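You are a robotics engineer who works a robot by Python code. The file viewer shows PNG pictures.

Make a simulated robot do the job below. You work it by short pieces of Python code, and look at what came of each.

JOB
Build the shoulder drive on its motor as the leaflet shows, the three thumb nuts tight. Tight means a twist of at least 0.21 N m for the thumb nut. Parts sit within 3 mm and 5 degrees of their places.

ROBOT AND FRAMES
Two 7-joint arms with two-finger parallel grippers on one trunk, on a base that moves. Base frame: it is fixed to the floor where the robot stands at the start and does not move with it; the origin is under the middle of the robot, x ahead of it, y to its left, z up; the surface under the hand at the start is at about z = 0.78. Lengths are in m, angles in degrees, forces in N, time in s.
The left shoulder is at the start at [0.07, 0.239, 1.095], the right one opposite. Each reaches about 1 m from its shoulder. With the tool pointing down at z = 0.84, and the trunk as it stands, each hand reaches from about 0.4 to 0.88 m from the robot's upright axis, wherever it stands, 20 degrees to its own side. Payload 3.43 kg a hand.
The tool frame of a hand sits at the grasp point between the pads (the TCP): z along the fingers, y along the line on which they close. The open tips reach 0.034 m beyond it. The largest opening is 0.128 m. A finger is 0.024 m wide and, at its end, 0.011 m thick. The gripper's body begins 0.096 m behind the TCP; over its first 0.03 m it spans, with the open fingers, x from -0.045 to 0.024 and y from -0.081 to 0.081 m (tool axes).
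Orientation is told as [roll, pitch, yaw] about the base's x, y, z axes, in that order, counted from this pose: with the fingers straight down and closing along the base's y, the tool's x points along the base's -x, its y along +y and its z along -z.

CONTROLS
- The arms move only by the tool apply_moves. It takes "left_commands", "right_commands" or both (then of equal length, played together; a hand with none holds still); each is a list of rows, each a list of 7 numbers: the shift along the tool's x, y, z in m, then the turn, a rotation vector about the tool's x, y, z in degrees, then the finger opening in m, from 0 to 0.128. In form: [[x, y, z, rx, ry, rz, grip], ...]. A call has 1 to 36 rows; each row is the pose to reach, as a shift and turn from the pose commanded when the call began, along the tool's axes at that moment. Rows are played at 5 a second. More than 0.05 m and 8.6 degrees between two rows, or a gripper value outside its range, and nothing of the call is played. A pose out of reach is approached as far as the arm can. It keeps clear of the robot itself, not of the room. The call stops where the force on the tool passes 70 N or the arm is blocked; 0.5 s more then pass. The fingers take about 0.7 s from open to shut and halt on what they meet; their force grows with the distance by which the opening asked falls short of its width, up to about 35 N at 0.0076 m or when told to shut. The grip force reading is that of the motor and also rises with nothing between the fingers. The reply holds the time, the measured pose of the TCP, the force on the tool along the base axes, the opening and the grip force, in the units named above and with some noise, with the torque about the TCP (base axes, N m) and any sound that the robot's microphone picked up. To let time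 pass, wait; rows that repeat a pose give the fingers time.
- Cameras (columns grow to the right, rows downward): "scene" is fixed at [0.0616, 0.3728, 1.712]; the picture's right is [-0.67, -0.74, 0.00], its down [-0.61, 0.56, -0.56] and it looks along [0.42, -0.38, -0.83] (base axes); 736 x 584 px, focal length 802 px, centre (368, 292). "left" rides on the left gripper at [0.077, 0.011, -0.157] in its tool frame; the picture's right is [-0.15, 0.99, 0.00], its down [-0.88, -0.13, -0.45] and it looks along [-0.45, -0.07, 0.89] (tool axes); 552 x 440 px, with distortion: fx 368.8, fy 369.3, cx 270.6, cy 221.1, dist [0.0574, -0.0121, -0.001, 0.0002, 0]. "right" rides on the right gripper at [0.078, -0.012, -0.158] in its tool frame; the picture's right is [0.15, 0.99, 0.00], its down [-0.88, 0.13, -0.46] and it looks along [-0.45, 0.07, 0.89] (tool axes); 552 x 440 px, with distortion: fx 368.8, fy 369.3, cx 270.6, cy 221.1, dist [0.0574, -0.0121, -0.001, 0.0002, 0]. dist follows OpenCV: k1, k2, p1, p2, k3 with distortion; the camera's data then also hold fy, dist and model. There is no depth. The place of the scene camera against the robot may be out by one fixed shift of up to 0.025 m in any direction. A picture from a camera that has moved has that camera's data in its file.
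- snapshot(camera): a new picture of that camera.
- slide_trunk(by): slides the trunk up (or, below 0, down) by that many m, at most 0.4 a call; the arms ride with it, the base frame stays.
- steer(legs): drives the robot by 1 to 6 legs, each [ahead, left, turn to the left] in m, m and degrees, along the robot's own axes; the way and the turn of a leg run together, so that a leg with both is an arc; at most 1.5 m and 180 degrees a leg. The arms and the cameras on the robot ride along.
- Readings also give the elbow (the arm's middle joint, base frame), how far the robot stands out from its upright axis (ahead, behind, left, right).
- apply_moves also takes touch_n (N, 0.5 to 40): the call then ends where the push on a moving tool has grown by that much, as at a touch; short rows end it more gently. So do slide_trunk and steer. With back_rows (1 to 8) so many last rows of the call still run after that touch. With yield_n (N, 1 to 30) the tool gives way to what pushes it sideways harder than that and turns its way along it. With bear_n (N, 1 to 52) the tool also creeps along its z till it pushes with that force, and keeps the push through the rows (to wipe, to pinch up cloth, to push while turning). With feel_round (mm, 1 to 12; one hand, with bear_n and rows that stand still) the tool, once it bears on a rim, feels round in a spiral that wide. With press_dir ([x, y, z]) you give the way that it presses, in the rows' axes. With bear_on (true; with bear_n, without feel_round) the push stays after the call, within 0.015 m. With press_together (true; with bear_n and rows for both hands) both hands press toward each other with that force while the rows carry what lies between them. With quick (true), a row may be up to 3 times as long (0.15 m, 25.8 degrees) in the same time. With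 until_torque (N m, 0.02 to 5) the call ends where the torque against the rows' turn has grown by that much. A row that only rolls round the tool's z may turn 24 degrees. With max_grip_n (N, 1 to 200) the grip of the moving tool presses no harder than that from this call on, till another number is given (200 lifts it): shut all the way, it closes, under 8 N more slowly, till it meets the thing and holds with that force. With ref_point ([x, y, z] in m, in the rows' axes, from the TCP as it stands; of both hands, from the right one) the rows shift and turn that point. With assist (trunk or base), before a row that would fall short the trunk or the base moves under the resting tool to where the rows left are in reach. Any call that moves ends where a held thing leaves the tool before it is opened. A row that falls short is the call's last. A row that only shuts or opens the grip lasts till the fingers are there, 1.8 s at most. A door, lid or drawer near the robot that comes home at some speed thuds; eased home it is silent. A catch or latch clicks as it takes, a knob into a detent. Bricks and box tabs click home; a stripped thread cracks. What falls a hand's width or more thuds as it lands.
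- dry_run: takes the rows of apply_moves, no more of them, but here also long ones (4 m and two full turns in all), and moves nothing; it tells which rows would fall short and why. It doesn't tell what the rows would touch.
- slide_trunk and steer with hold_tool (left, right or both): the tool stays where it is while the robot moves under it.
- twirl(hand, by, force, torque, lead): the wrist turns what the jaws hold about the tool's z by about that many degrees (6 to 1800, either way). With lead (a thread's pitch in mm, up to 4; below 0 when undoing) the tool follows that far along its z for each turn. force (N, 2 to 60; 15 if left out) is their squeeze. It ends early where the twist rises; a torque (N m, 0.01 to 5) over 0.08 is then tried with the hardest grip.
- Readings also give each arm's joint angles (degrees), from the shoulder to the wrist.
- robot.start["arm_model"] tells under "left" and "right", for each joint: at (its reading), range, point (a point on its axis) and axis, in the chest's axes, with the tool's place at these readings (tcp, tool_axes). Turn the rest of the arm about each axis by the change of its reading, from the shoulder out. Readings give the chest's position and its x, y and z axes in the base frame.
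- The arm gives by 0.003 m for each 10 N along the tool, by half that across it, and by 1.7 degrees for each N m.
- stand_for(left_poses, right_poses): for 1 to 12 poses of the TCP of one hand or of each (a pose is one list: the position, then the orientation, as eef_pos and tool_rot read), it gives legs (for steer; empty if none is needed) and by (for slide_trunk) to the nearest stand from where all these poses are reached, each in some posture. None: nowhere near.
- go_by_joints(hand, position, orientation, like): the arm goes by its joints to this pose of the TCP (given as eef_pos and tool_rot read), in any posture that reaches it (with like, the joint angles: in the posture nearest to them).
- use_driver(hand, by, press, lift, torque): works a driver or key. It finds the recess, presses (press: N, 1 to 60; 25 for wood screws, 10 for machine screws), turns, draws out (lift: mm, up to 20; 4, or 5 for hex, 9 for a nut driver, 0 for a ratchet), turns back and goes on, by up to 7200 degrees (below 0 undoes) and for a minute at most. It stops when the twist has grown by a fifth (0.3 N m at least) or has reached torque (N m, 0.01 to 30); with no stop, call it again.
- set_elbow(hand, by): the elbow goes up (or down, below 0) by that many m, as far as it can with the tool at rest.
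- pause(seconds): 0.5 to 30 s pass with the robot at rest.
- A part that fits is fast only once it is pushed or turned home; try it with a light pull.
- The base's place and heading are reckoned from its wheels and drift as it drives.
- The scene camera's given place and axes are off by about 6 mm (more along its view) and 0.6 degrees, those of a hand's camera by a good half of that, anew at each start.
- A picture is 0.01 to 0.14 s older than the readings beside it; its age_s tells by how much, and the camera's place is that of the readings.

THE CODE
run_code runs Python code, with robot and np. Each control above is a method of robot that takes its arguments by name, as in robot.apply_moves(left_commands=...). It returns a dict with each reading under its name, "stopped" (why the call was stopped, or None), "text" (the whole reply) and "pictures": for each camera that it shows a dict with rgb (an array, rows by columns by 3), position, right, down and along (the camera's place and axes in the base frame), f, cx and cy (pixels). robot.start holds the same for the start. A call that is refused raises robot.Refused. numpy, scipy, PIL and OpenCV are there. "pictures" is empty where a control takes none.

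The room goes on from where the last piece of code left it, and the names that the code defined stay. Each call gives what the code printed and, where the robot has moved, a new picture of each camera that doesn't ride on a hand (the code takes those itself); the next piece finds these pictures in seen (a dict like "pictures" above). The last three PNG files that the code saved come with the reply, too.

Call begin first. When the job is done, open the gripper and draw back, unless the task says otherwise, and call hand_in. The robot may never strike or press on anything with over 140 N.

Request:
begin()

```text
The code runs in /workdir/runs/start0.
clock: 0.0
left_eef_pos: [0.5671, 0.2019, 1.084]
left_tool_rot: [0.1, 0.0, 0.1]
left_wrist_force: [0.2, 0.2, -0.1]
left_moment: [0.03, -0.03, -0.02]
left_opening: 0.1278
left_grip_force: 0.2
left_joint angles: [100.4, 36.7, -68.5, 100.5, -75.7, 115.2, -111.3]
left_elbow: [0.4242, 0.4705, 1.1712]
right_eef_pos: [0.455, -0.2558, 1.1297]
right_tool_rot: [0.1, 0.1, 0.0]
right_wrist_force: [-0.5, -0.4, 0.4]
right_moment: [0.02, -0.03, -0.01]
right_opening: 0.1278
right_grip_force: 0.1
right_joint angles: [109.6, 48.2, -68.3, 115.8, -60.1, 115.1, -103.0]
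right_elbow: [0.3551, -0.5372, 1.2112]
trunk travel left (down, up): [-0.575, 0.365]
robot x, y, heading: [0.0009, 0.0019, 0.1]
stands out: [0.62, 0.299, 0.552, 0.618]
chest position: [0.0044, -0.0007, 1.0951]
chest axes: [[1.0, 0.0, -0.004], [0.0, 1.0, 0.0003], [0.004, -0.0003, 1.0]]
at 0 s; pictures: scene
```

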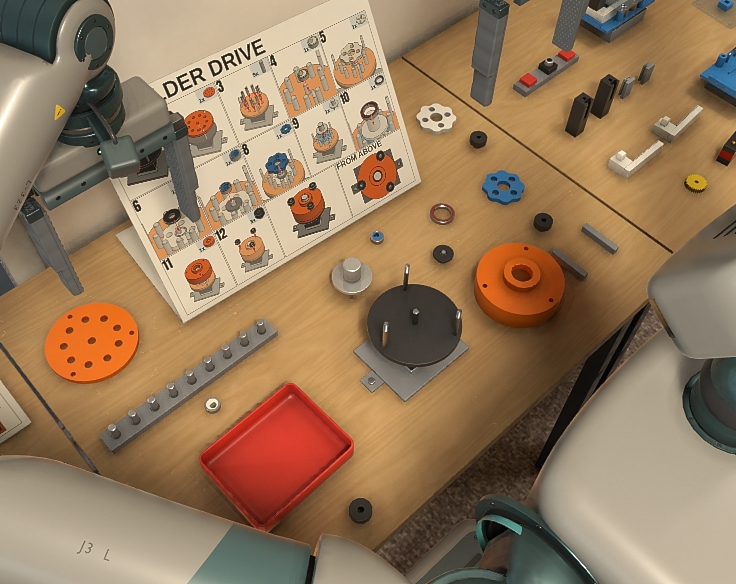

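```python
from PIL import Image
import json, os
print(robot.start.keys())
print({k:v for k,v in robot.start.items() if k not in('pictures','text')})
def save(p,name,scale=1):
    im=Image.fromarray(np.asarray(p['rgb']).astype(np.uint8))
    if scale!=1: im=im.resize((int(im.width*scale),int(im.height*scale)),Image.LANCZOS)
    im.save(name)
r=robot.snapshot(camera='left'); print(r.keys()); print(r['text'])
pl=r['pictures']['left']; print({k:v for k,v in pl.items() if k!='rgb'})
save(pl,'l.png',2)
r=robot.snapshot(camera='right'); save(r['pictures']['right'],'r.png',2)
r=robot.snapshot(camera='scene'); save(r['pictures']['scene'],'s.png',2)
print({k:v for k,v in r['pictures']['scene'].items() if k!='rgb'})
```

```text
dict_keys(['stopped', 'text', 'clock', 'left_eef_pos', 'left_tool_rot', 'left_wrist_force', 'left_moment', 'left_opening', 'left_grip_force', 'left_joint angles', 'left_elbow', 'right_eef_pos', 'right_tool_rot', 'right_wrist_force', 'right_moment', 'right_opening', 'right_grip_force', 'right_joint angles', 'right_elbow', 'trunk travel left (down, up)', 'robot x, y, heading', 'stands out', 'chest position', 'chest axes', 'pictures', 'arm_model'])
{'stopped': None, 'clock': 0.0, 'left_eef_pos': [0.5671, 0.2019, 1.084], 'left_tool_rot': [0.1, 0.0, 0.1], 'left_wrist_force': [0.2, 0.2, -0.1], 'left_moment': [0.03, -0.03, -0.02], 'left_opening': 0.1278, 'left_grip_force': 0.2, 'left_joint angles': [100.4, 36.7, -68.5, 100.5, -75.7, 115.2, -111.3], 'left_elbow': [0.4242, 0.4705, 1.1712], 'right_eef_pos': [0.455, -0.2558, 1.1297], 'right_tool_rot': [0.1, 0.1, 0.0], 'right_wrist_force': [-0.5, -0.4, 0.4], 'right_moment': [0.02, -0.03, -0.01], 'right_opening': 0.1278, 'right_grip_force': 0.1, 'right_joint angles': [109.6, 48.2, -68.3, 115.8, -60.1, 115.1, -103.0], 'right_elbow':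 [0.3551, -0.5372, 1.2112], 'trunk travel left (down, up)': [-0.575, 0.365], 'robot x, y, heading': [0.0009, 0.0019, 0.1], 'stands out': [0.62, 0.299, 0.552, 0.618], 'chest position': [0.0044, -0.0007, 1.0951], 'chest axes': [[1.0, 0.0, -0.004], [0.0, 1.0, 0.0003], [0.004, -0.0003, 1.0]], 'arm_model': {'left': {'at': [100.37, 36.66, -68.5, 100.49, -75.73, 115.19, -111.34], 'range': [[-66.0, 170.0], [-23.0, 147.0], [-147.0, 147.0], [2.0, 144.0], [-164.0, 164.0], [-115.0, 115.0], [-172.0, 172.0]], 'point': [[0.0656, 0.1636, 0.0006], [0.0656, 0.2397, 0.0006], [0.1669, 0.3165, 0.0195], [0.419, 0.4712, 0.0788], [0.4824, 0.3952, 0.1324], [0.5573, 0.2024, 0.2304], [0.5577, 0.2024, 0.1754]], 'axis': [[0.0, -1.0, 0.0003], [-0.1839, 0.0003, 0.9829], [-0.7885, -0.5972, -0.1474], [0.3862, -0.2942, -0.8742], [-0.3272, 0.8425, -0.428], [0.931, 0.3649, 0.0066], [-0.0071, 0.0001, 1.0]], 'slides': [False, False, False, False, False, False, False], 'tcp': [0.559, 0.2024, -0.0056], 'tool_axes': [[-1.0, -0.0011, -0.0071], [-0.0011, 1.0, -0.0001], [0.0071, -0.0001, -1.0]]}, 'right': {'at': [109.58, 48.18, -68.33, 115.79, -60.11, 115.12, -103.02], 'range': [[-66.0, 170.0], [-23.0, 147.0], [-147.0, 147.0], [2.0, 144.0], [-164.0, 164.0], [-115.0, 115.0], [-172.0, 172.0]], 'point': [[0.0656, -0.163, 0.0007], [0.0656, -0.2391, 0.0007], [0.1462, -0.3349, 0.0298], [0.3515, -0.5381, 0.1166], [0.3991, -0.4562, 0.1773], [0.4451, -0.2543, 0.2748], [0.4455, -0.2543, 0.2198]], 'axis': [[0.0, -1.0, 0.0003], [0.3389, -0.0003, -0.9408], [0.6273, -0.7452, 0.2262], [-0.5739, -0.246, 0.7811], [0.2011, 0.8823, 0.4256], [-0.9743, 0.2253, -0.0068], [0.0069, -0.0003, -1.0]], 'slides': [False, False, False, False, False, False, False], 'tcp': [0.4468, -0.2543, 0.0388], 'tool_axes': [[-1.0, 0.0, -0.0069], [0.0, 1.0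, -0.0003], [0.0069, -0.0003, -1.0]]}}}
dict_keys(['stopped', 'text', 'taken', 'pictures'])
taken
{'position': array([0.4919, 0.2143, 1.2412]), 'right': array([1.453e-01, 9.894e-01, 6.000e-04]), 'down': array([ 0.881 , -0.1297,  0.455 ]), 'along': array([ 0.4502, -0.0655, -0.8905]), 'f': 368.8, 'cx': 270.6, 'cy': 221.1, 'fy': 369.3, 'dist': array([ 0.0574, -0.0121, -0.001 ,  0.0002,  0.    ]), 'model': 'radial', 'age_s': 0.035}
{'position': array([0.0616, 0.3728, 1.712 ]), 'right': array([-0.6723, -0.7403,  0.    ]), 'down': array([-0.6127,  0.5565, -0.5612]), 'along': array([ 0.4154, -0.3773, -0.8277]), 'f': 802.3, 'cx': 368.0, 'cy': 292.0, 'age_s': 0.045}
at 0 s; pictures: l.png, r.png, s.png
```

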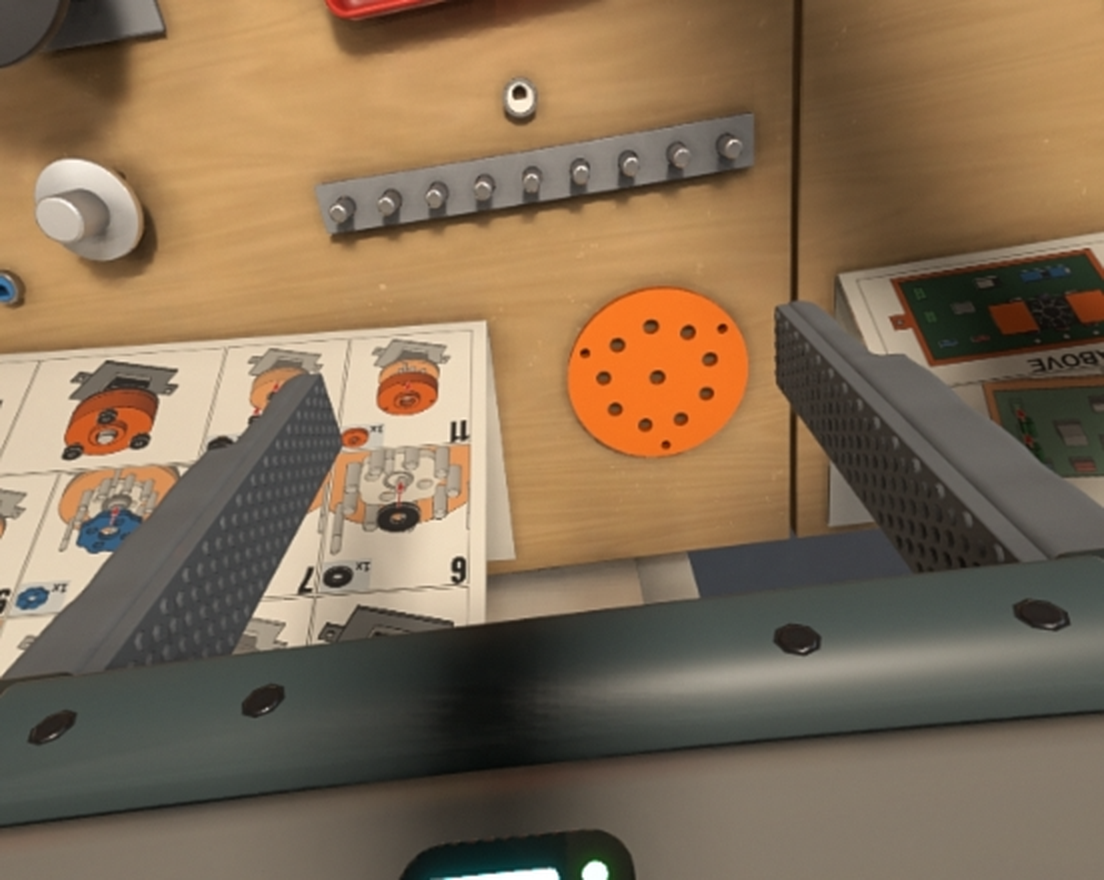

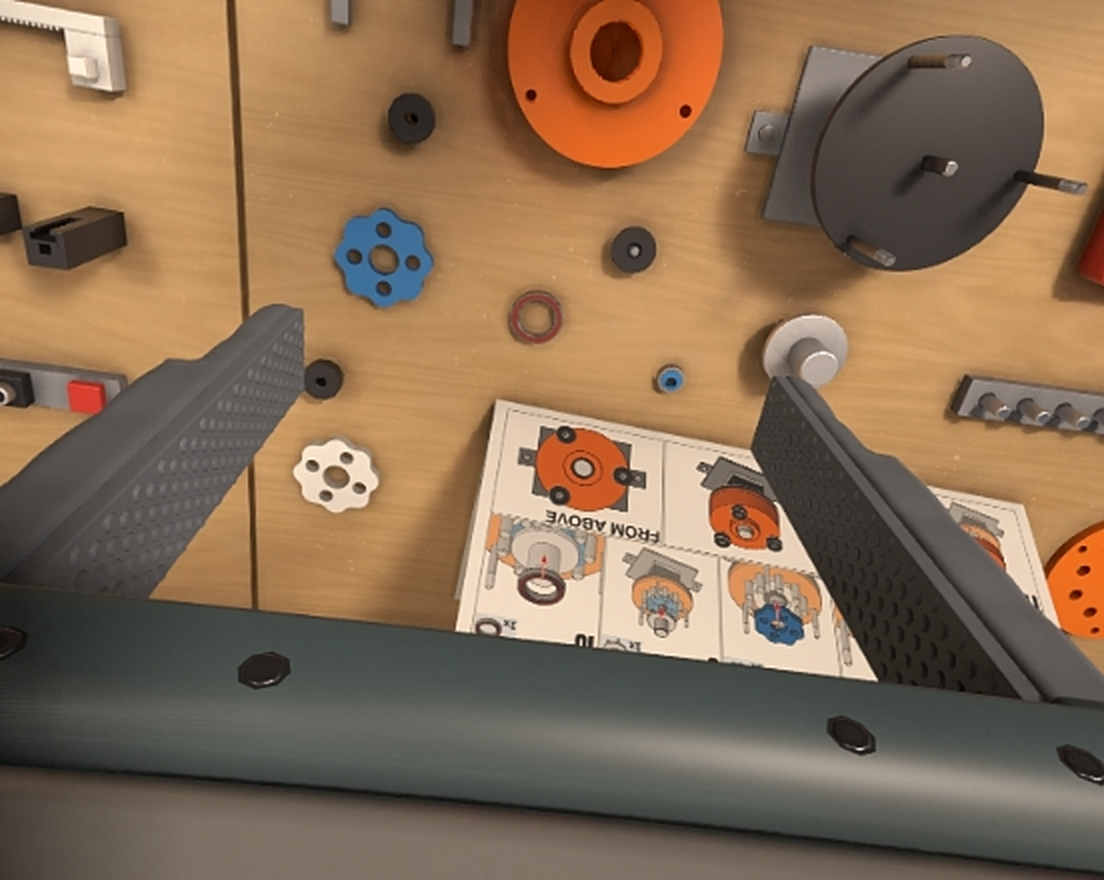

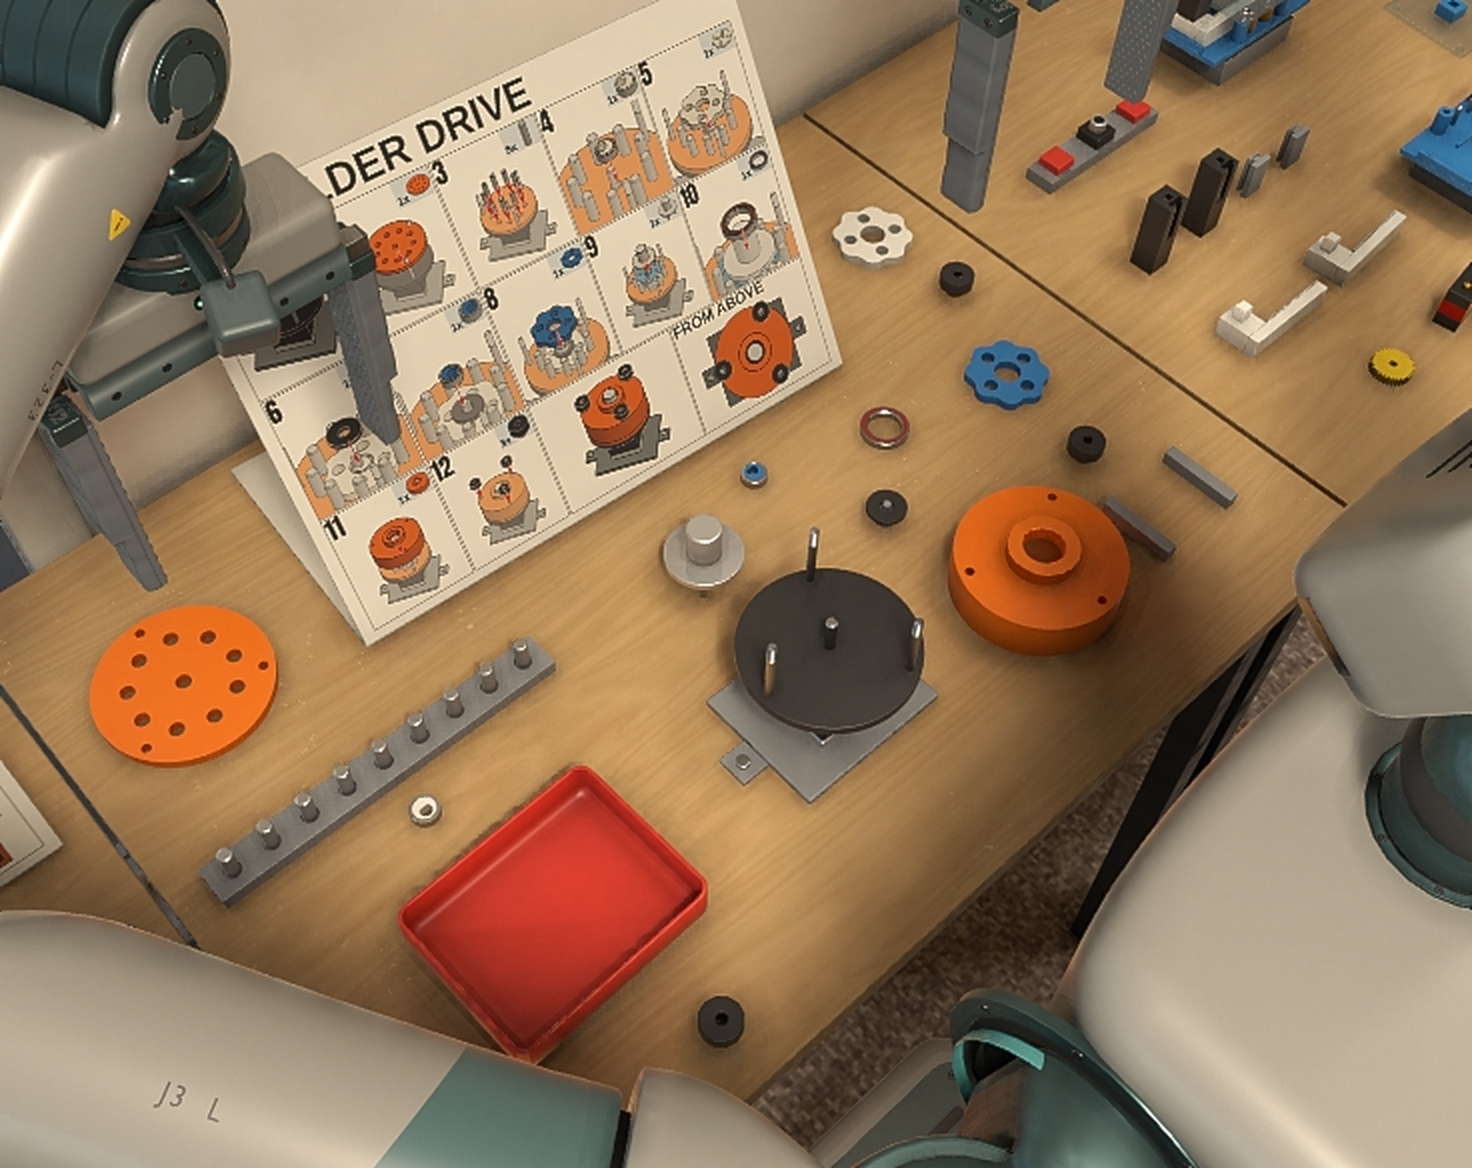

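```python
import cv2, time
from scipy.spatial.transform import Rotation as Rot
np.set_printoptions(precision=4,suppress=True,linewidth=160)
R0=np.diag([-1.,1,-1])
def rpy2R(rpy): return Rot.from_euler('xyz',rpy,degrees=True).as_matrix()@R0
def R2rpy(R): return Rot.from_matrix(R@R0.T).as_euler('xyz',degrees=True)
def K_of(p): return np.array([[p['f'],0,p['cx']],[0,p.get('fy',p['f']),p['cy']],[0,0,1.]])
def D_of(p): return np.array(p.get('dist',np.zeros(5)),float)
def Rc_of(p):
    M=np.stack([p['right'],p['down'],p['along']],1).astype(float)
    U,_,Vt=np.linalg.svd(M); return U@Vt
def ray(p,uv):
    uv=np.atleast_2d(np.array(uv,float))
    n=cv2.undistortPoints(uv.reshape(-1,1,2),K_of(p),D_of(p)).reshape(-1,2)
    d=np.c_[n,np.ones(len(n))]@Rc_of(p).T
    return d/np.linalg.norm(d,axis=1,keepdims=True)
def onz(p,uv,z):
    d=ray(p,uv); t=(z-p['position'][2])/d[:,2]
    return (p['position']+d*t[:,None]).squeeze()
def proj(p,X):
    X=np.atleast_2d(np.array(X,float)); Xc=(X-p['position'])@Rc_of(p)
    uv,_=cv2.projectPoints(Xc,np.zeros(3),np.zeros(3),K_of(p),D_of(p)); return uv.reshape(-1,2).squeeze()
def tri(obs):
    A=np.zeros((3,3));b=np.zeros(3)
    for p,uv in obs:
        d=ray(p,uv)[0];M=np.eye(3)-np.outer(d,d);A+=M;b+=M@p['position']
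    X=np.linalg.solve(A,b); return X,[np.round(proj(p,X)-np.array(uv),1) for p,uv in obs]
ps=r['pictures']['scene']; pr=robot.snapshot(camera='right')['pictures']['right']
for n,uv,z in [('leafBL',(185,321),.78),('leafBR',(420,183),.78),('plate',(92,341),.785),('pin1',(113,429),.8),('pin9',(261,324),.8),('whitecam',(212,404),.79),('nutA',(360,509),.79),('nutB',(543,220),.79),('nutC',(478,138),.79),('out',(352,262),.83),('bluecam',(377,236),.79),('spacer',(443,253),.785),('ring',(442,213),.785),('bluedisc',(503,186),.785),('whitedisc',(436,117),.785),('cover',(521,272),.83),('motor',(415,312),.86),('tray',(277,453),.79)]:
    print(n,onz(ps,uv,z))
print(tri([(ps,(185,321)),(pl,(243,161))]))
print(tri([(ps,(420,183)),(pr,(249,200))]))
print(tri([(ps,(415,312)),(pr,(474,84))]))
print(tri([(ps,(92,341)),(pl,(328.5,188.5))]))
print(tri([(pr,(409,184)),(pl,(29,110))]))
```

```text
leafBL [0.6624 0.1658 0.78  ]
leafBR [ 0.626  -0.2484  0.78  ]
plate [0.7169 0.2775 0.785 ]
pin1 [0.5795 0.3264 0.8   ]
pin9 [0.5773 0.0978 0.8   ]
whitecam [0.5303 0.2144 0.79  ]
nutA [0.303  0.1663 0.79  ]
nutB [ 0.4456 -0.3255  0.79  ]
nutC [ 0.6262 -0.3771  0.79  ]
out [ 0.5555 -0.0463  0.83  ]
bluecam [ 0.5885 -0.1235  0.79  ]
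spacer [ 0.5044 -0.1756  0.785 ]
ring [ 0.5581 -0.2277  0.785 ]
bluedisc [ 0.5331 -0.335   0.785 ]
whitedisc [ 0.7084 -0.3651  0.785 ]
cover [ 0.3895 -0.2042  0.83  ]
motor [ 0.4268 -0.039   0.86  ]
tray [0.4231 0.1947 0.79  ]
(array([0.6134, 0.1743, 0.8527]), [array([ 6. , -2.4]), array([7.3, 0.9])])
(array([ 0.6239, -0.2604,  0.761 ]), [array([5.8, 5. ]), array([0.7, 7.7])])
(array([ 0.4102, -0.0385,  0.8674]), [array([9.3, 5.3]), array([ 0.8, 13.1])])
(array([0.6805, 0.271 , 0.8207]), [array([11.4,  1. ]), array([9.6, 6.2])])
(array([ 0.5313, -0.055 ,  0.8224]), [array([-0.4,  0.9]), array([-0.1, -1.3])])
at 0 s; pictures: none, as the robot has not moved
```

```python
S={'last':robot.start}
cmd={h:[np.array(robot.start[h+'_eef_pos']),rpy2R(robot.start[h+'_tool_rot'])] for h in('left','right')}
grip={'left':0.128,'right':0.128}
def meas(h,r=None):
    r=r or S['last']; return np.array(r[h+'_eef_pos']),rpy2R(r[h+'_tool_rot'])
def sync(h,r=None): cmd[h]=list(meas(h,r))
def rep(h,r=None,tag=''):
    r=r or S['last']
    print(tag,h[0],'t',r['clock'],'pos',r[h+'_eef_pos'],'rot',r[h+'_tool_rot'],'F',r[h+'_wrist_force'],'M',r[h+'_moment'],'op',r[h+'_opening'],'gf',r[h+'_grip_force'],'| stop:',r['stopped'])
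def toR(o):
    o=np.array(o,float)
    if o.ndim==0: return rpy2R([0,0,float(o)])
    return o if o.shape==(3,3) else rpy2R(o)
def mkrow(h,p,R,g):
    p0,Rr=cmd[h]
    return list(Rr.T@(np.array(p)-p0))+list(Rot.from_matrix(Rr.T@R).as_rotvec(degrees=True))+[float(g)]
def play(h,poses,quiet=False,**kw):
    rows=[[float(x) for x in mkrow(h,p,R,g)] for p,R,g in poses]
    r=robot.apply_moves(**{h+'_commands':rows},**kw); S['last']=r
    grip[h]=poses[-1][2]
    if r['stopped'] is None and not any(k in kw for k in('bear_n','yield_n','feel_round')):
        cmd[h]=[np.array(poses[-1][0],float),poses[-1][1]]
    else: sync(h,r)
    if not quiet: rep(h,r)
    return r
def interp(h,p,R,g,step,astep,p0=None,Ra=None):
    if p0 is None: p0,Ra=cmd[h]
    rv=Rot.from_matrix(Ra.T@R).as_rotvec()
    n=max(1,int(np.ceil(np.linalg.norm(p-p0)/step)),int(np.ceil(np.degrees(np.linalg.norm(rv))/astep)))
    return [(p0+(p-p0)*i/n,Ra@Rot.from_rotvec(rv*i/n).as_matrix(),g) for i in range(1,n+1)]
def go(h,p=None,o=None,g=None,step=0.03,astep=7,hold=0,quiet=False,**kw):
    p=cmd[h][0].copy() if p is None else np.array(p,float)
    R=cmd[h][1] if o is None else toR(o)
    g=grip[h] if g is None else g
    poses=interp(h,p,R,g,step,astep); poses+= [poses[-1]]*hold
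    while poses:
        r=play(h,poses[:36],quiet=True,**kw); poses=poses[36:]
        if r['stopped']: break
    if not quiet: rep(h,r)
    e=np.linalg.norm(meas(h)[0]-p)
    if e>0.004 and r['stopped'] is None and 'bear_n' not in kw: print('  !! off by',round(e,4),r['text'][:300])
    return r
def dry(h,p,o):
    rows=[[float(x) for x in mkrow(h,*q)] for q in interp(h,np.array(p,float),toR(o),grip[h],0.05,15)]
    r=robot.dry_run(**{h+'_commands':rows}); print(r['text']); return r
PICS={}
def snap(h,name=None,scale=2,flip=False):
    p=robot.snapshot(camera=h)['pictures'][h]
    if h!='scene': p['tcp']=meas(h); p['cmd']=(cmd[h][0].copy(),cmd[h][1].copy())
    if name:
        PICS[name]=p
        if scale:
            q=dict(p)
            if flip: q['rgb']=np.asarray(p['rgb'])[::-1,::-1]
            save(q,name+'.png',scale)
    return p
for i in range(4):
    r=robot.pause(seconds=0.5); rep('left',r); rep('right',r)
print(r['text'])
dry('left',[0.5,0.08,1.05],[0,-35,0])
```

```text
 l t 0.5 pos [0.5669, 0.2016, 1.0841] rot [0.1, 0.1, 0.1] F [-0.1, -0.6, -1.2] M [-0.03, -0.01, 0.0] op 0.1278 gf 0.0 | stop: None
 r t 0.5 pos [0.4549, -0.2562, 1.1298] rot [0.1, 0.1, 0.0] F [0.4, 0.0, 0.7] M [-0.02, -0.04, 0.02] op 0.1278 gf 0.1 | stop: None
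 l t 1.0 pos [0.5669, 0.2016, 1.0842] rot [0.1, 0.1, 0.1] F [-0.1, 0.8, 0.3] M [-0.02, -0.01, 0.05] op 0.1278 gf 0.1 | stop: None
 r t 1.0 pos [0.4549, -0.2562, 1.1298] rot [0.1, 0.1, 0.0] F [0.2, -0.5, 0.6] M [-0.01, 0.01, 0.01] op 0.1278 gf 0.2 | stop: None
 l t 1.5 pos [0.5669, 0.2016, 1.0842] rot [0.1, 0.1, 0.1] F [-1.1, 1.0, -0.4] M [0.02, -0.02, 0.0] op 0.1278 gf 0.1 | stop: None
 r t 1.5 pos [0.4549, -0.2562, 1.1298] rot [0.1, 0.1, 0.0] F [0.5, -0.6, -0.1] M [0.0, 0.01, 0.01] op 0.1278 gf 0.0 | stop: None
 l t 2.0 pos [0.5669, 0.2016, 1.0842] rot [0.1, 0.1, 0.1] F [-0.4, 0.8, -0.4] M [0.04, 0.02, 0.02] op 0.1278 gf 0.0 | stop: None
 r t 2.0 pos [0.4549, -0.2562, 1.1298] rot [0.1, 0.1, 0.0] F [-0.2, 0.4, 0.1] M [0.02, -0.01, -0.01] op 0.1278 gf 0.2 | stop: None
clock: 2.0
left_eef_pos: [0.5669, 0.2016, 1.0842]
left_tool_rot: [0.1, 0.1, 0.1]
left_wrist_force: [-0.4, 0.8, -0.4]
left_mean force: [-0.13, 0.01, 0.16]
left_moment: [0.04, 0.02, 0.02]
left_opening: 0.1278
left_grip_force: 0.0
left_joint angles: [100.4, 36.6, -68.5, 100.5, -75.7, 115.2, -111.3]
left_elbow: [0.4242, 0.4705, 1.1712]
right_eef_pos: [0.4549, -0.2562, 1.1298]
right_tool_rot: [0.1, 0.1, 0.0]
right_wrist_force: [-0.2, 0.4, 0.1]
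right_mean force: [-0.22, -0.1, 0.0]
right_moment: [0.02, -0.01, -0.01]
right_opening: 0.1278
right_grip_force: 0.2
right_joint angles: [109.6, 48.2, -68.3, 115.8, -60.1, 115.2, -103.1]
right_elbow: [0.3581, -0.5389, 1.2091]
trunk travel left (down, up): [-0.575, 0.365]
robot x, y, heading: [0.0009, 0.0019, 0.1]
stands out: [0.62, 0.299, 0.552, 0.618]
chest position: [0.0044, -0.0007, 1.0951]
chest axes: [[1.0, 0.0, -0.004], [0.0, 1.0, 0.0003], [0.004, -0.0003, 1.0]]
every row is in reach
at 2 s; pictures: scene
```

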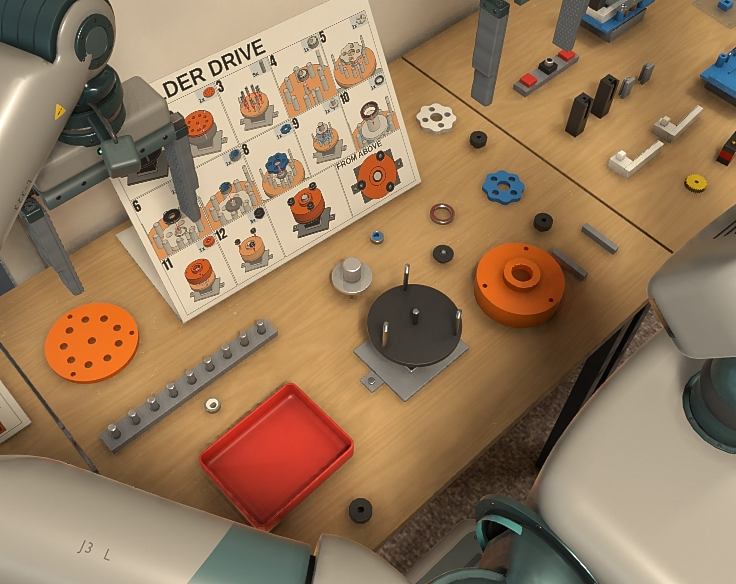

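```python
go('left',[0.56,0.05,1.06],[0,-42,0])
snap('left','lf1',2,flip=True)
```

```text
l t 4.7 pos [0.5581, 0.0508, 1.0608] rot [0.0, -42.0, 0.3] F [-0.8, -0.2, -0.5] M [0.01, 0.03, -0.02] op 0.1278 gf 0.0 | stop: None
at 5 s; pictures: scene, lf1.png
```

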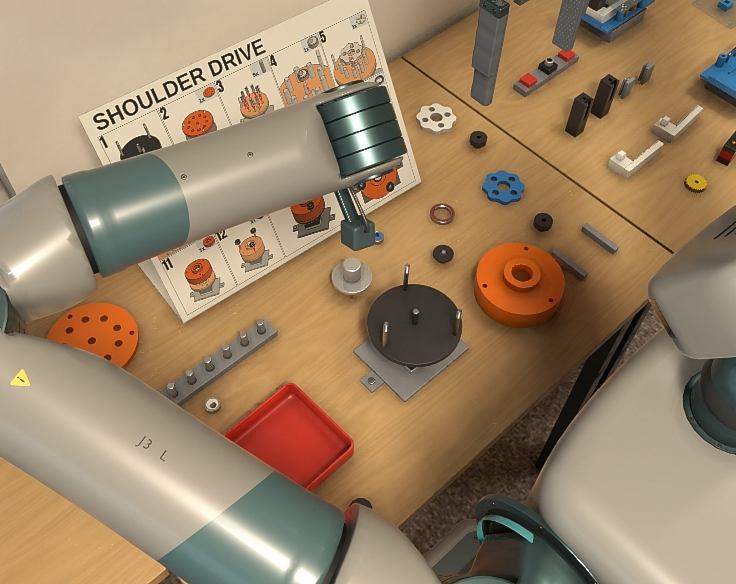

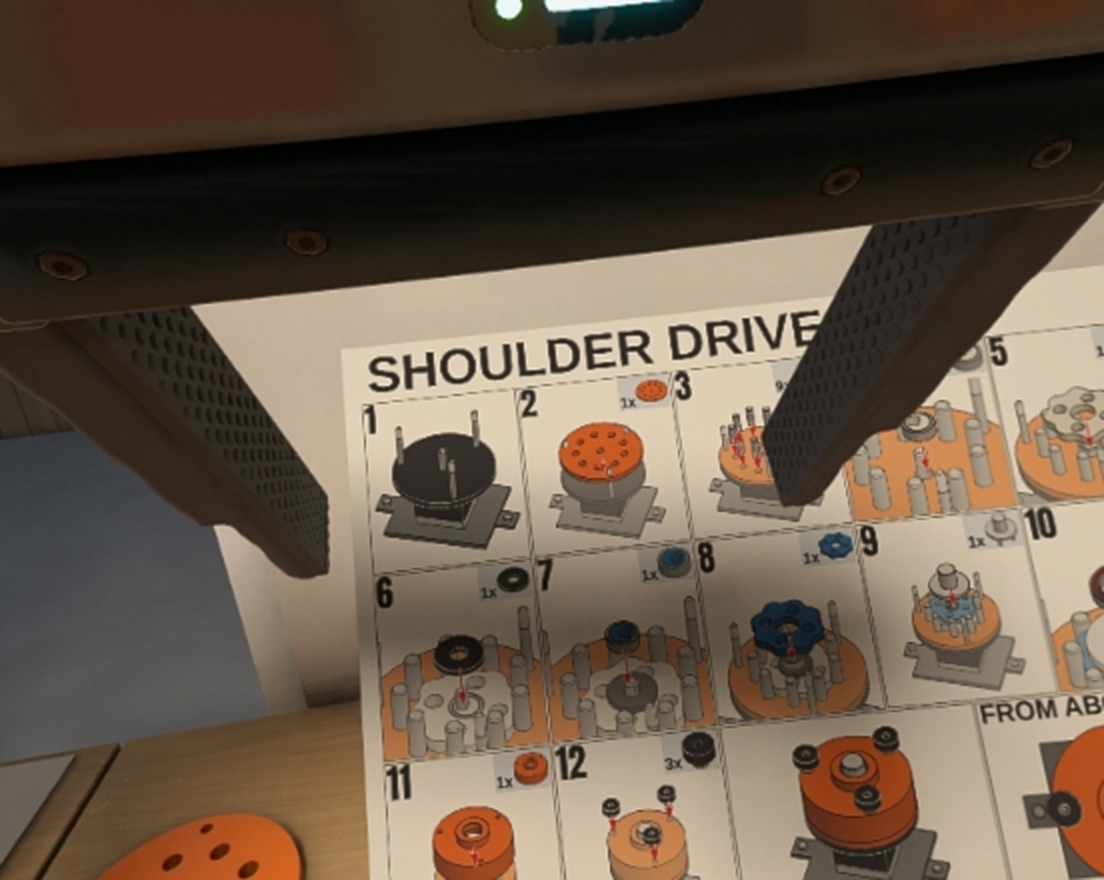

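```python
print(tri([(PICS['lf1'],(380,264.5)),(ps,(79,116))]))
go('left',[0.56,-0.02,1.03],[0,-42,-5],hold=2)
snap('left','lf2',2,flip=True)
```

```text
(array([0.8214, 0.151 , 1.0343]), [array([-1.3,  1.3]), array([-0.6,  1.7])])
 l t 5.9 pos [0.5585, -0.0194, 1.0313] rot [0.2, -41.8, -5.2] F [0.4, 0.3, -0.8] M [-0.01, 0.01, 0.0] op 0.1278 gf 0.1 | stop: None
at 6 s; pictures: scene, lf2.png
```

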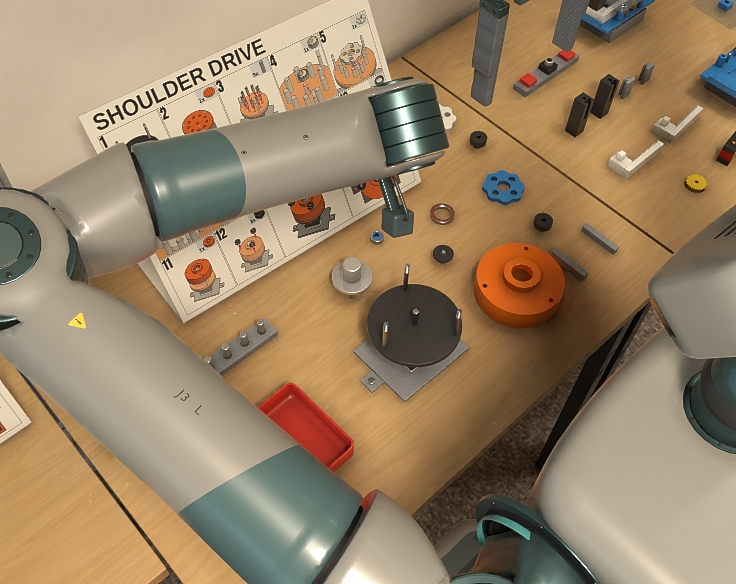

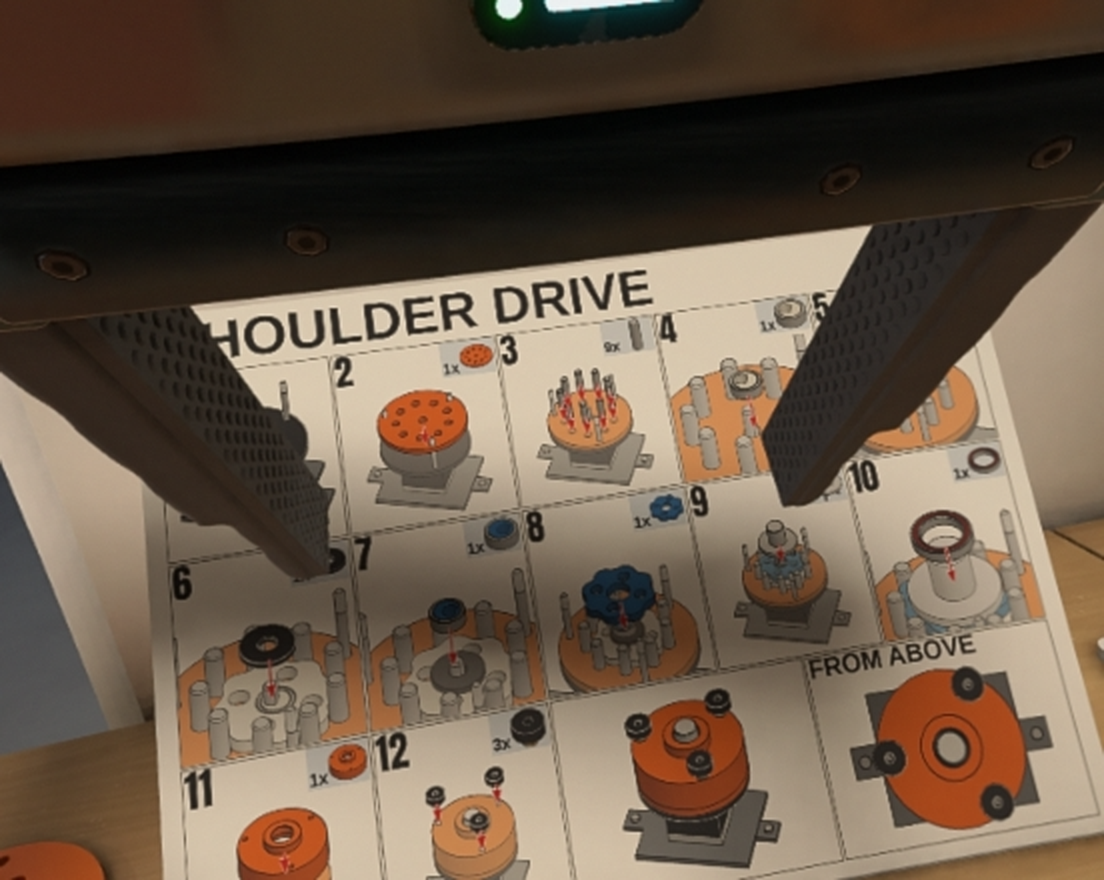

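```python
O=np.array([0.655,0.16,0.78]);U=np.array([-0.085,-0.996,0]);V=np.array([0.545,-0.046,0.838]);N=np.cross(U,V);N/=np.linalg.norm(N);print(N)
def rect(p,O,U,V,ur,vr,res):
    us=np.arange(ur[0],ur[1],res);vs=np.arange(vr[1],vr[0],-res)
    uu,vv=np.meshgrid(us,vs);X=O+uu[...,None]*U+vv[...,None]*V
    Xc=(X.reshape(-1,3)-p['position'])@Rc_of(p); x=Xc[:,0]/Xc[:,2];y=Xc[:,1]/Xc[:,2]
    k1,k2,p1,p2,k3=D_of(p);r2=x*x+y*y;f=1+k1*r2+k2*r2**2+k3*r2**3
    xd=x*f+2*p1*x*y+p2*(r2+2*x*x);yd=y*f+p1*(r2+2*y*y)+2*p2*x*y
    K=K_of(p);mx=(K[0,0]*xd+K[0,2]).reshape(uu.shape).astype(np.float32);my=(K[1,1]*yd+K[1,2]).reshape(uu.shape).astype(np.float32)
    return cv2.remap(np.asarray(p['rgb']).astype(np.uint8),mx,my,cv2.INTER_CUBIC)
def msnap(h,name=None,n=4,scale=0,flip=False):
    pp=[snap(h) for i in range(n)]; p=pp[-1]
    p['rgb']=np.mean([np.asarray(q['rgb']).astype(float) for q in pp],0).round().astype(np.uint8)
    if name:
        PICS[name]=p
        if scale:
            q=dict(p)
            if flip:q['rgb']=p['rgb'][::-1,::-1]
            save(q,name+'.png',scale)
    return p
def bright(im,g=0.7): return (255*(im/255.)**g).astype(np.uint8)
P=O+U*0.32+V*0.245+N*0.09; print(P)
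go('left',P,[0,-52,-5],hold=3)
p=msnap('left','lf3')
Image.fromarray(bright(rect(p,O,U,V,(0.16,0.44),(0.07,0.30),0.0002))).save('a.png')
P=O+U*0.13+V*0.245+N*0.09; print(P)
go('left',P,[0,-52,-5],hold=3)
p=msnap('left','lf4')
Image.fromarray(bright(rect(p,O,U,V,(0.0,0.28),(0.07,0.30),0.0002))).save('b.png')
```

```text
[-0.8344  0.0712  0.5466]
[ 0.6862 -0.1636  1.0345]
 l t 8.0 pos [0.6788, -0.1577, 1.035] rot [-0.2, -51.3, -5.0] F [0.1, 0.0, -0.6] M [0.04, 0.03, 0.0] op 0.1278 gf 0.0 | stop: None
  !! off by 0.0095 clock: 8.0
left_eef_pos: [0.6788, -0.1577, 1.035]
left_tool_rot: [-0.2, -51.3, -5.0]
left_wrist_force: [0.1, 0.0, -0.6]
left_moment: [0.04, 0.03, 0.0]
left_opening: 0.1278
left_grip_force: 0.0
left_joint angles: [105.1, -1.0, -93.4, 94.2, -126.9, 86.3, -86.8]
left_elbow: [0.4837, 0.1966, 1.2056]
lef
[0.7024 0.0257 1.0345]
 l t 10.0 pos [0.6942, 0.0314, 1.0347] rot [-0.3, -51.4, -4.9] F [-0.9, 0.4, -0.8] M [0.04, 0.0, -0.03] op 0.1278 gf 0.0 | stop: None
  !! off by 0.01 clock: 10.0
left_eef_pos: [0.6942, 0.0314, 1.0347]
left_tool_rot: [-0.3, -51.4, -4.9]
left_wrist_force: [-0.9, 0.4, -0.8]
left_mean force: [-0.36, 0.65, -0.02]
left_moment: [0.04, 0.0, -0.03]
left_opening: 0.1278
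left_grip_force: 0.0
left_joint angles: [105.6, 24.0, -94.9, 112.7, -128.0, 81.5, -91.4
at 10 s; pictures: scene, a.png, b.png
```

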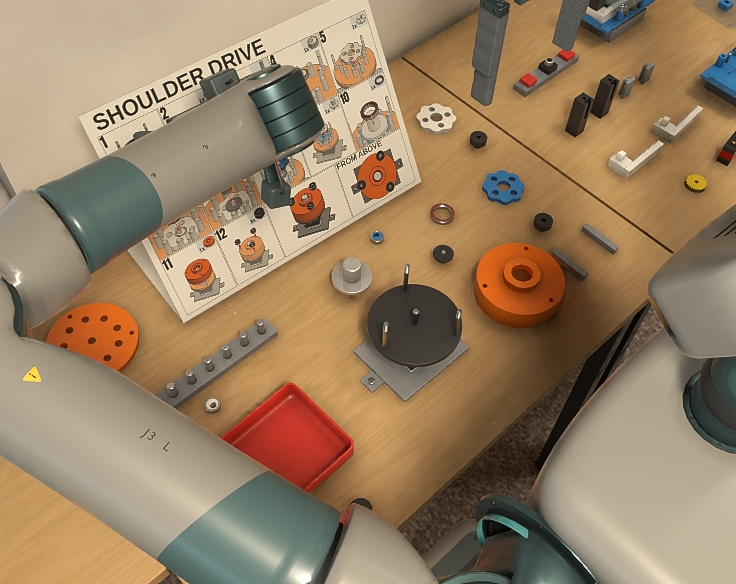

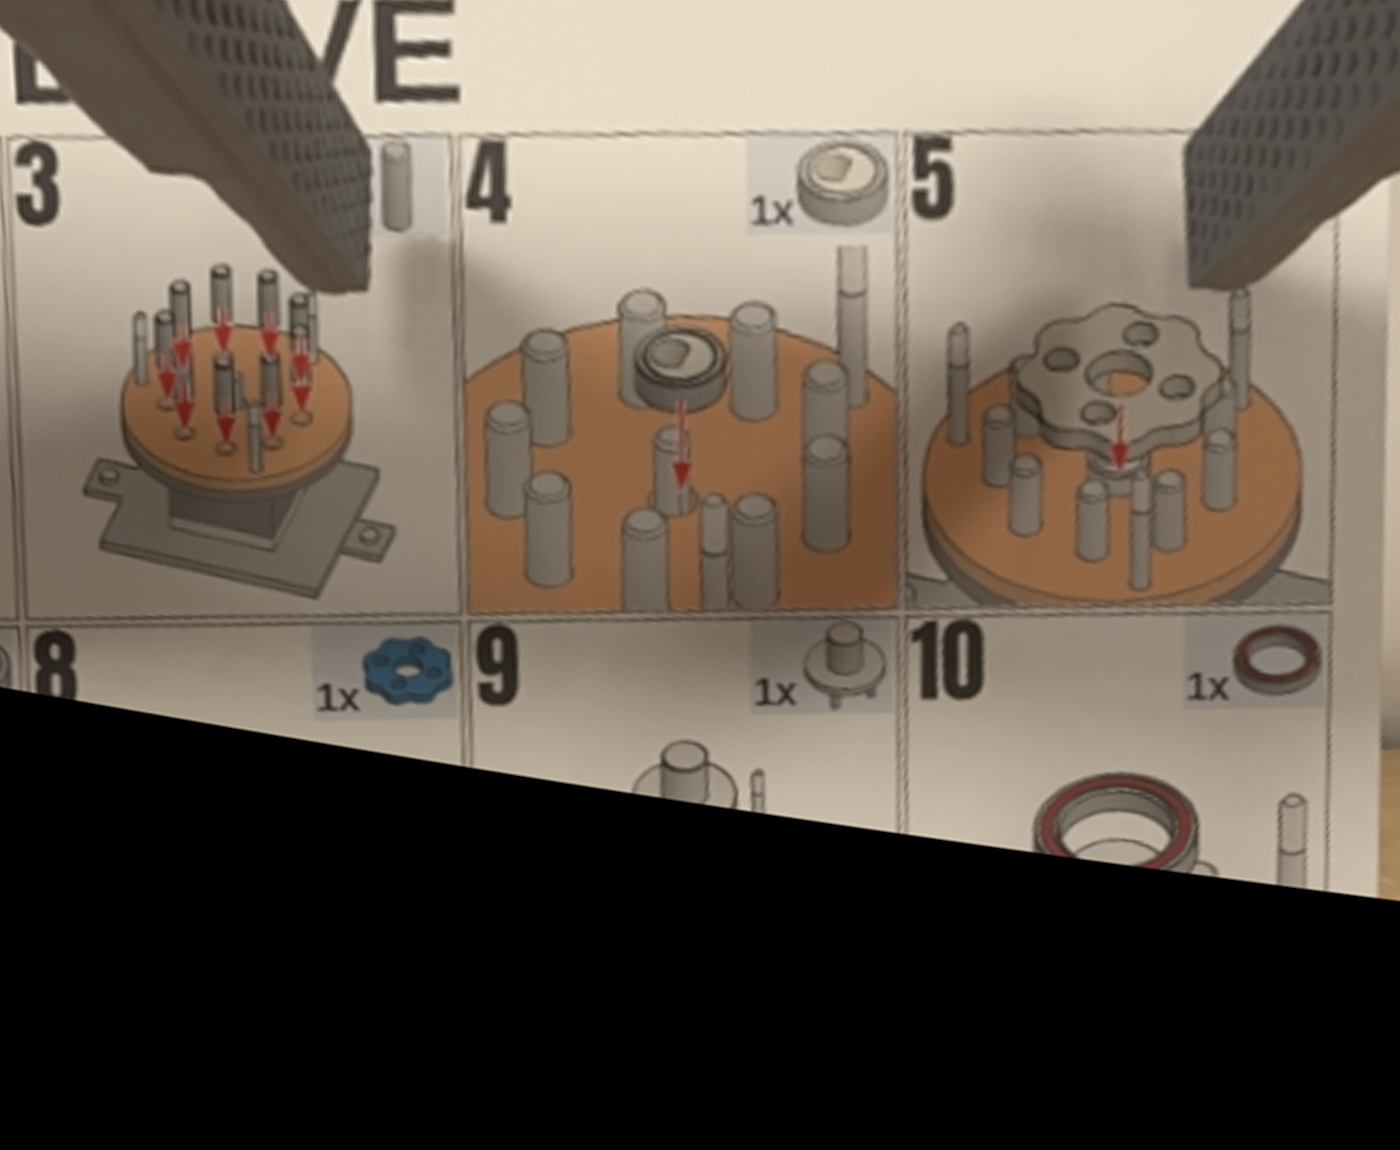

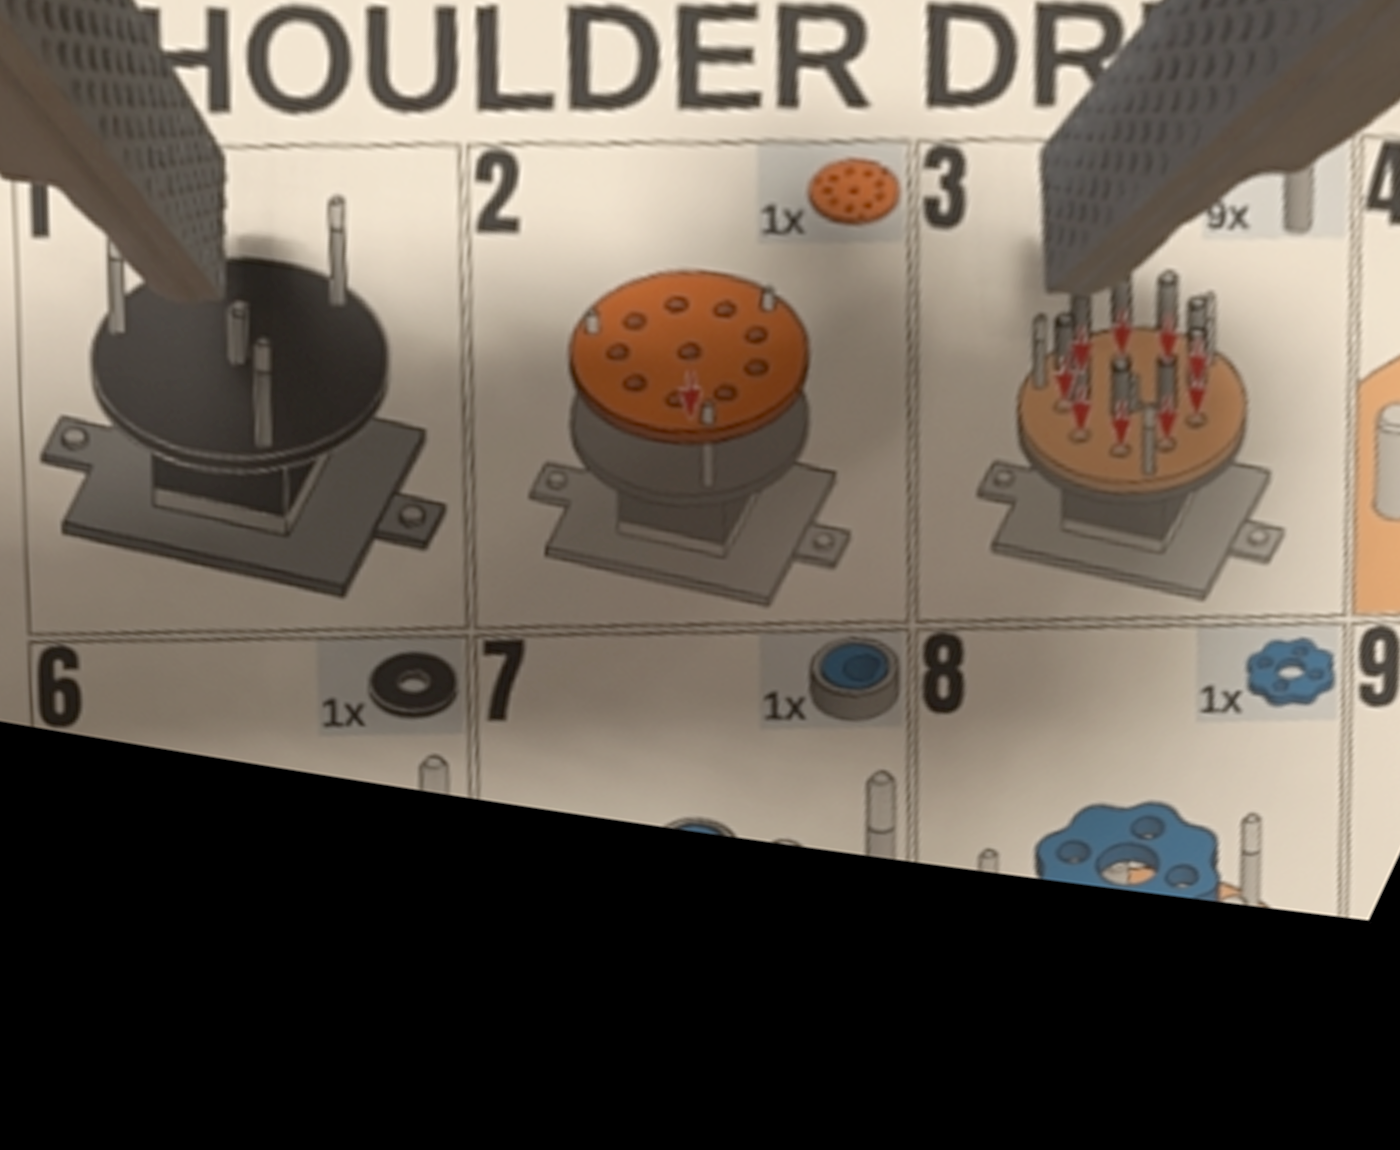

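```python
print(S['last']['text'])
sync('left')
P=O+U*0.11+V*0.165+N*0.10; print(P)
go('left',P,[0,-48,-5],hold=3)
p=msnap('left','lf5')
Image.fromarray(bright(rect(p,O,U,V,(0.0,0.26),(0.05,0.20),0.0002))).save('a.png')
P=O+U*0.30+V*0.165+N*0.10; print(P)
go('left',P,[0,-48,-5],hold=3)
p=msnap('left','lf6')
Image.fromarray(bright(rect(p,O,U,V,(0.17,0.44),(0.05,0.20),0.0002))).save('b.png')
Image.fromarray(bright(rect(PICS['lf2'],O,U,V,(0.0,0.44),(-0.02,0.11),0.0003))).save('c.png')
print(S['last']['text'])
```

```text
clock: 10.0
left_eef_pos: [0.6942, 0.0314, 1.0347]
left_tool_rot: [-0.3, -51.4, -4.9]
left_wrist_force: [-0.9, 0.4, -0.8]
left_mean force: [-0.36, 0.65, -0.02]
left_moment: [0.04, 0.0, -0.03]
left_opening: 0.1278
left_grip_force: 0.0
left_joint angles: [105.6, 24.0, -94.9, 112.7, -128.0, 81.5, -91.4]
left_elbow: [0.4594, 0.3835, 1.2001]
right_eef_pos: [0.4566, -0.2565, 1.1278]
right_tool_rot: [0.2, 0.1, 0.0]
right_wrist_force: [-0.2, -0.4, -0.3]
right_mean force: [-0.06, 0.06, -0.12]
right_moment: [-0.02, 0.02, 0.02]
right_opening: 0.1278
right_grip_force: 0.1
right_joint angles: [109.6, 48.1, -68.3, 115.6, -60.0, 115.2, -103.1]
right_elbow: [0.3569, -0.5415, 1.2069]
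left joints allow a turn about the tool's z of: [110.0, -310.0]
trunk travel left (down, up): [-0.575, 0.365]
robot x, y, heading: [0.0009, 0.0019, 0.1]
stands out: [0.735, 0.299, 0.448, 0.619]
chest position: [0.0043, -0.0004, 1.0941]
chest axes: [[1.0, 0.0, -0.0041], [0.0, 1.0, 0.0011], [0.0041, -0.0011, 1.0]]
[0.6521 0.05   0.9729]
 l t 11.3 pos [0.6547, 0.054, 0.9717] rot [0.1, -48.3, -5.4] F [0.3, -0.2, 0.5] M [-0.04, 0.0, 0.0] op 0.1278 gf 0.2 | stop: None
  !! off by 0.0049 clock: 11.3
left_eef_pos: [0.6547, 0.054, 0.9717]
left_tool_rot: [0.1, -48.3, -5.4]
left_wrist_force: [0.3, -0.2, 0.5]
left_mean force: [-0.22, 0.27, -0.53]
left_moment: [-0.04, 0.0, 0.0]
left_opening: 0.1278
left_grip_force: 0.2
left_joint angles: [101.5, 27.0, -97.5, 121.1, -131.2, 83.8, -86.1]
le
[ 0.636  -0.1393  0.9729]
 l t 13.4 pos [0.6376, -0.1382, 0.9733] rot [0.2, -48.2, -5.4] F [-0.7, -0.6, -0.2] M [-0.02, 0.01, -0.02] op 0.1278 gf 0.0 | stop: None
clock: 13.4
left_eef_pos: [0.6376, -0.1382, 0.9733]
left_tool_rot: [0.2, -48.2, -5.4]
left_wrist_force: [-0.7, -0.6, -0.2]
left_mean force: [0.17, -0.46, 0.38]
left_moment: [-0.02, 0.01, -0.02]
left_opening: 0.1278
left_grip_force: 0.0
left_joint angles: [100.9, 0.8, -95.4, 103.2, -128.6, 89.7, -80.4]
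left_elbow: [0.4912, 0.2144, 1.1702]
right_eef_pos: [0.4563, -0.2553, 1.1288]
right_tool_rot: [0.1, 0.1, 0.0]
right_wrist_force: [0.2, 0.4, 1.2]
right_mean force: [-0.12, 0.02, -0.12]
right_moment: [0.02, -0.05, -0.02]
right_opening: 0.1278
right_grip_force: 0.1
right_joint angles: [109.7, 48.0, -68.3, 115.6, -60.0, 115.2, -102.9]
right_elbow: [0.357, -0.5404, 1.2106]
left joints allow a turn about the tool's z of: [110.0, -290.0]
trunk travel left (down, up): [-0.575, 0.365]
robot x, y, heading: [0.0009, 0.0019, 0.1]
stands out: [0.677, 0.299, 0.3, 0.618]
chest position: [0.0043, -0.0006, 1.0941]
chest axes: [[1.0, 0.0001, -0.0041], [-0.0001, 1.0, 0.0013], [0.0041, -0.0013, 1.0]]
at 13 s; pictures: scene, a.png, b.png, c.png
```

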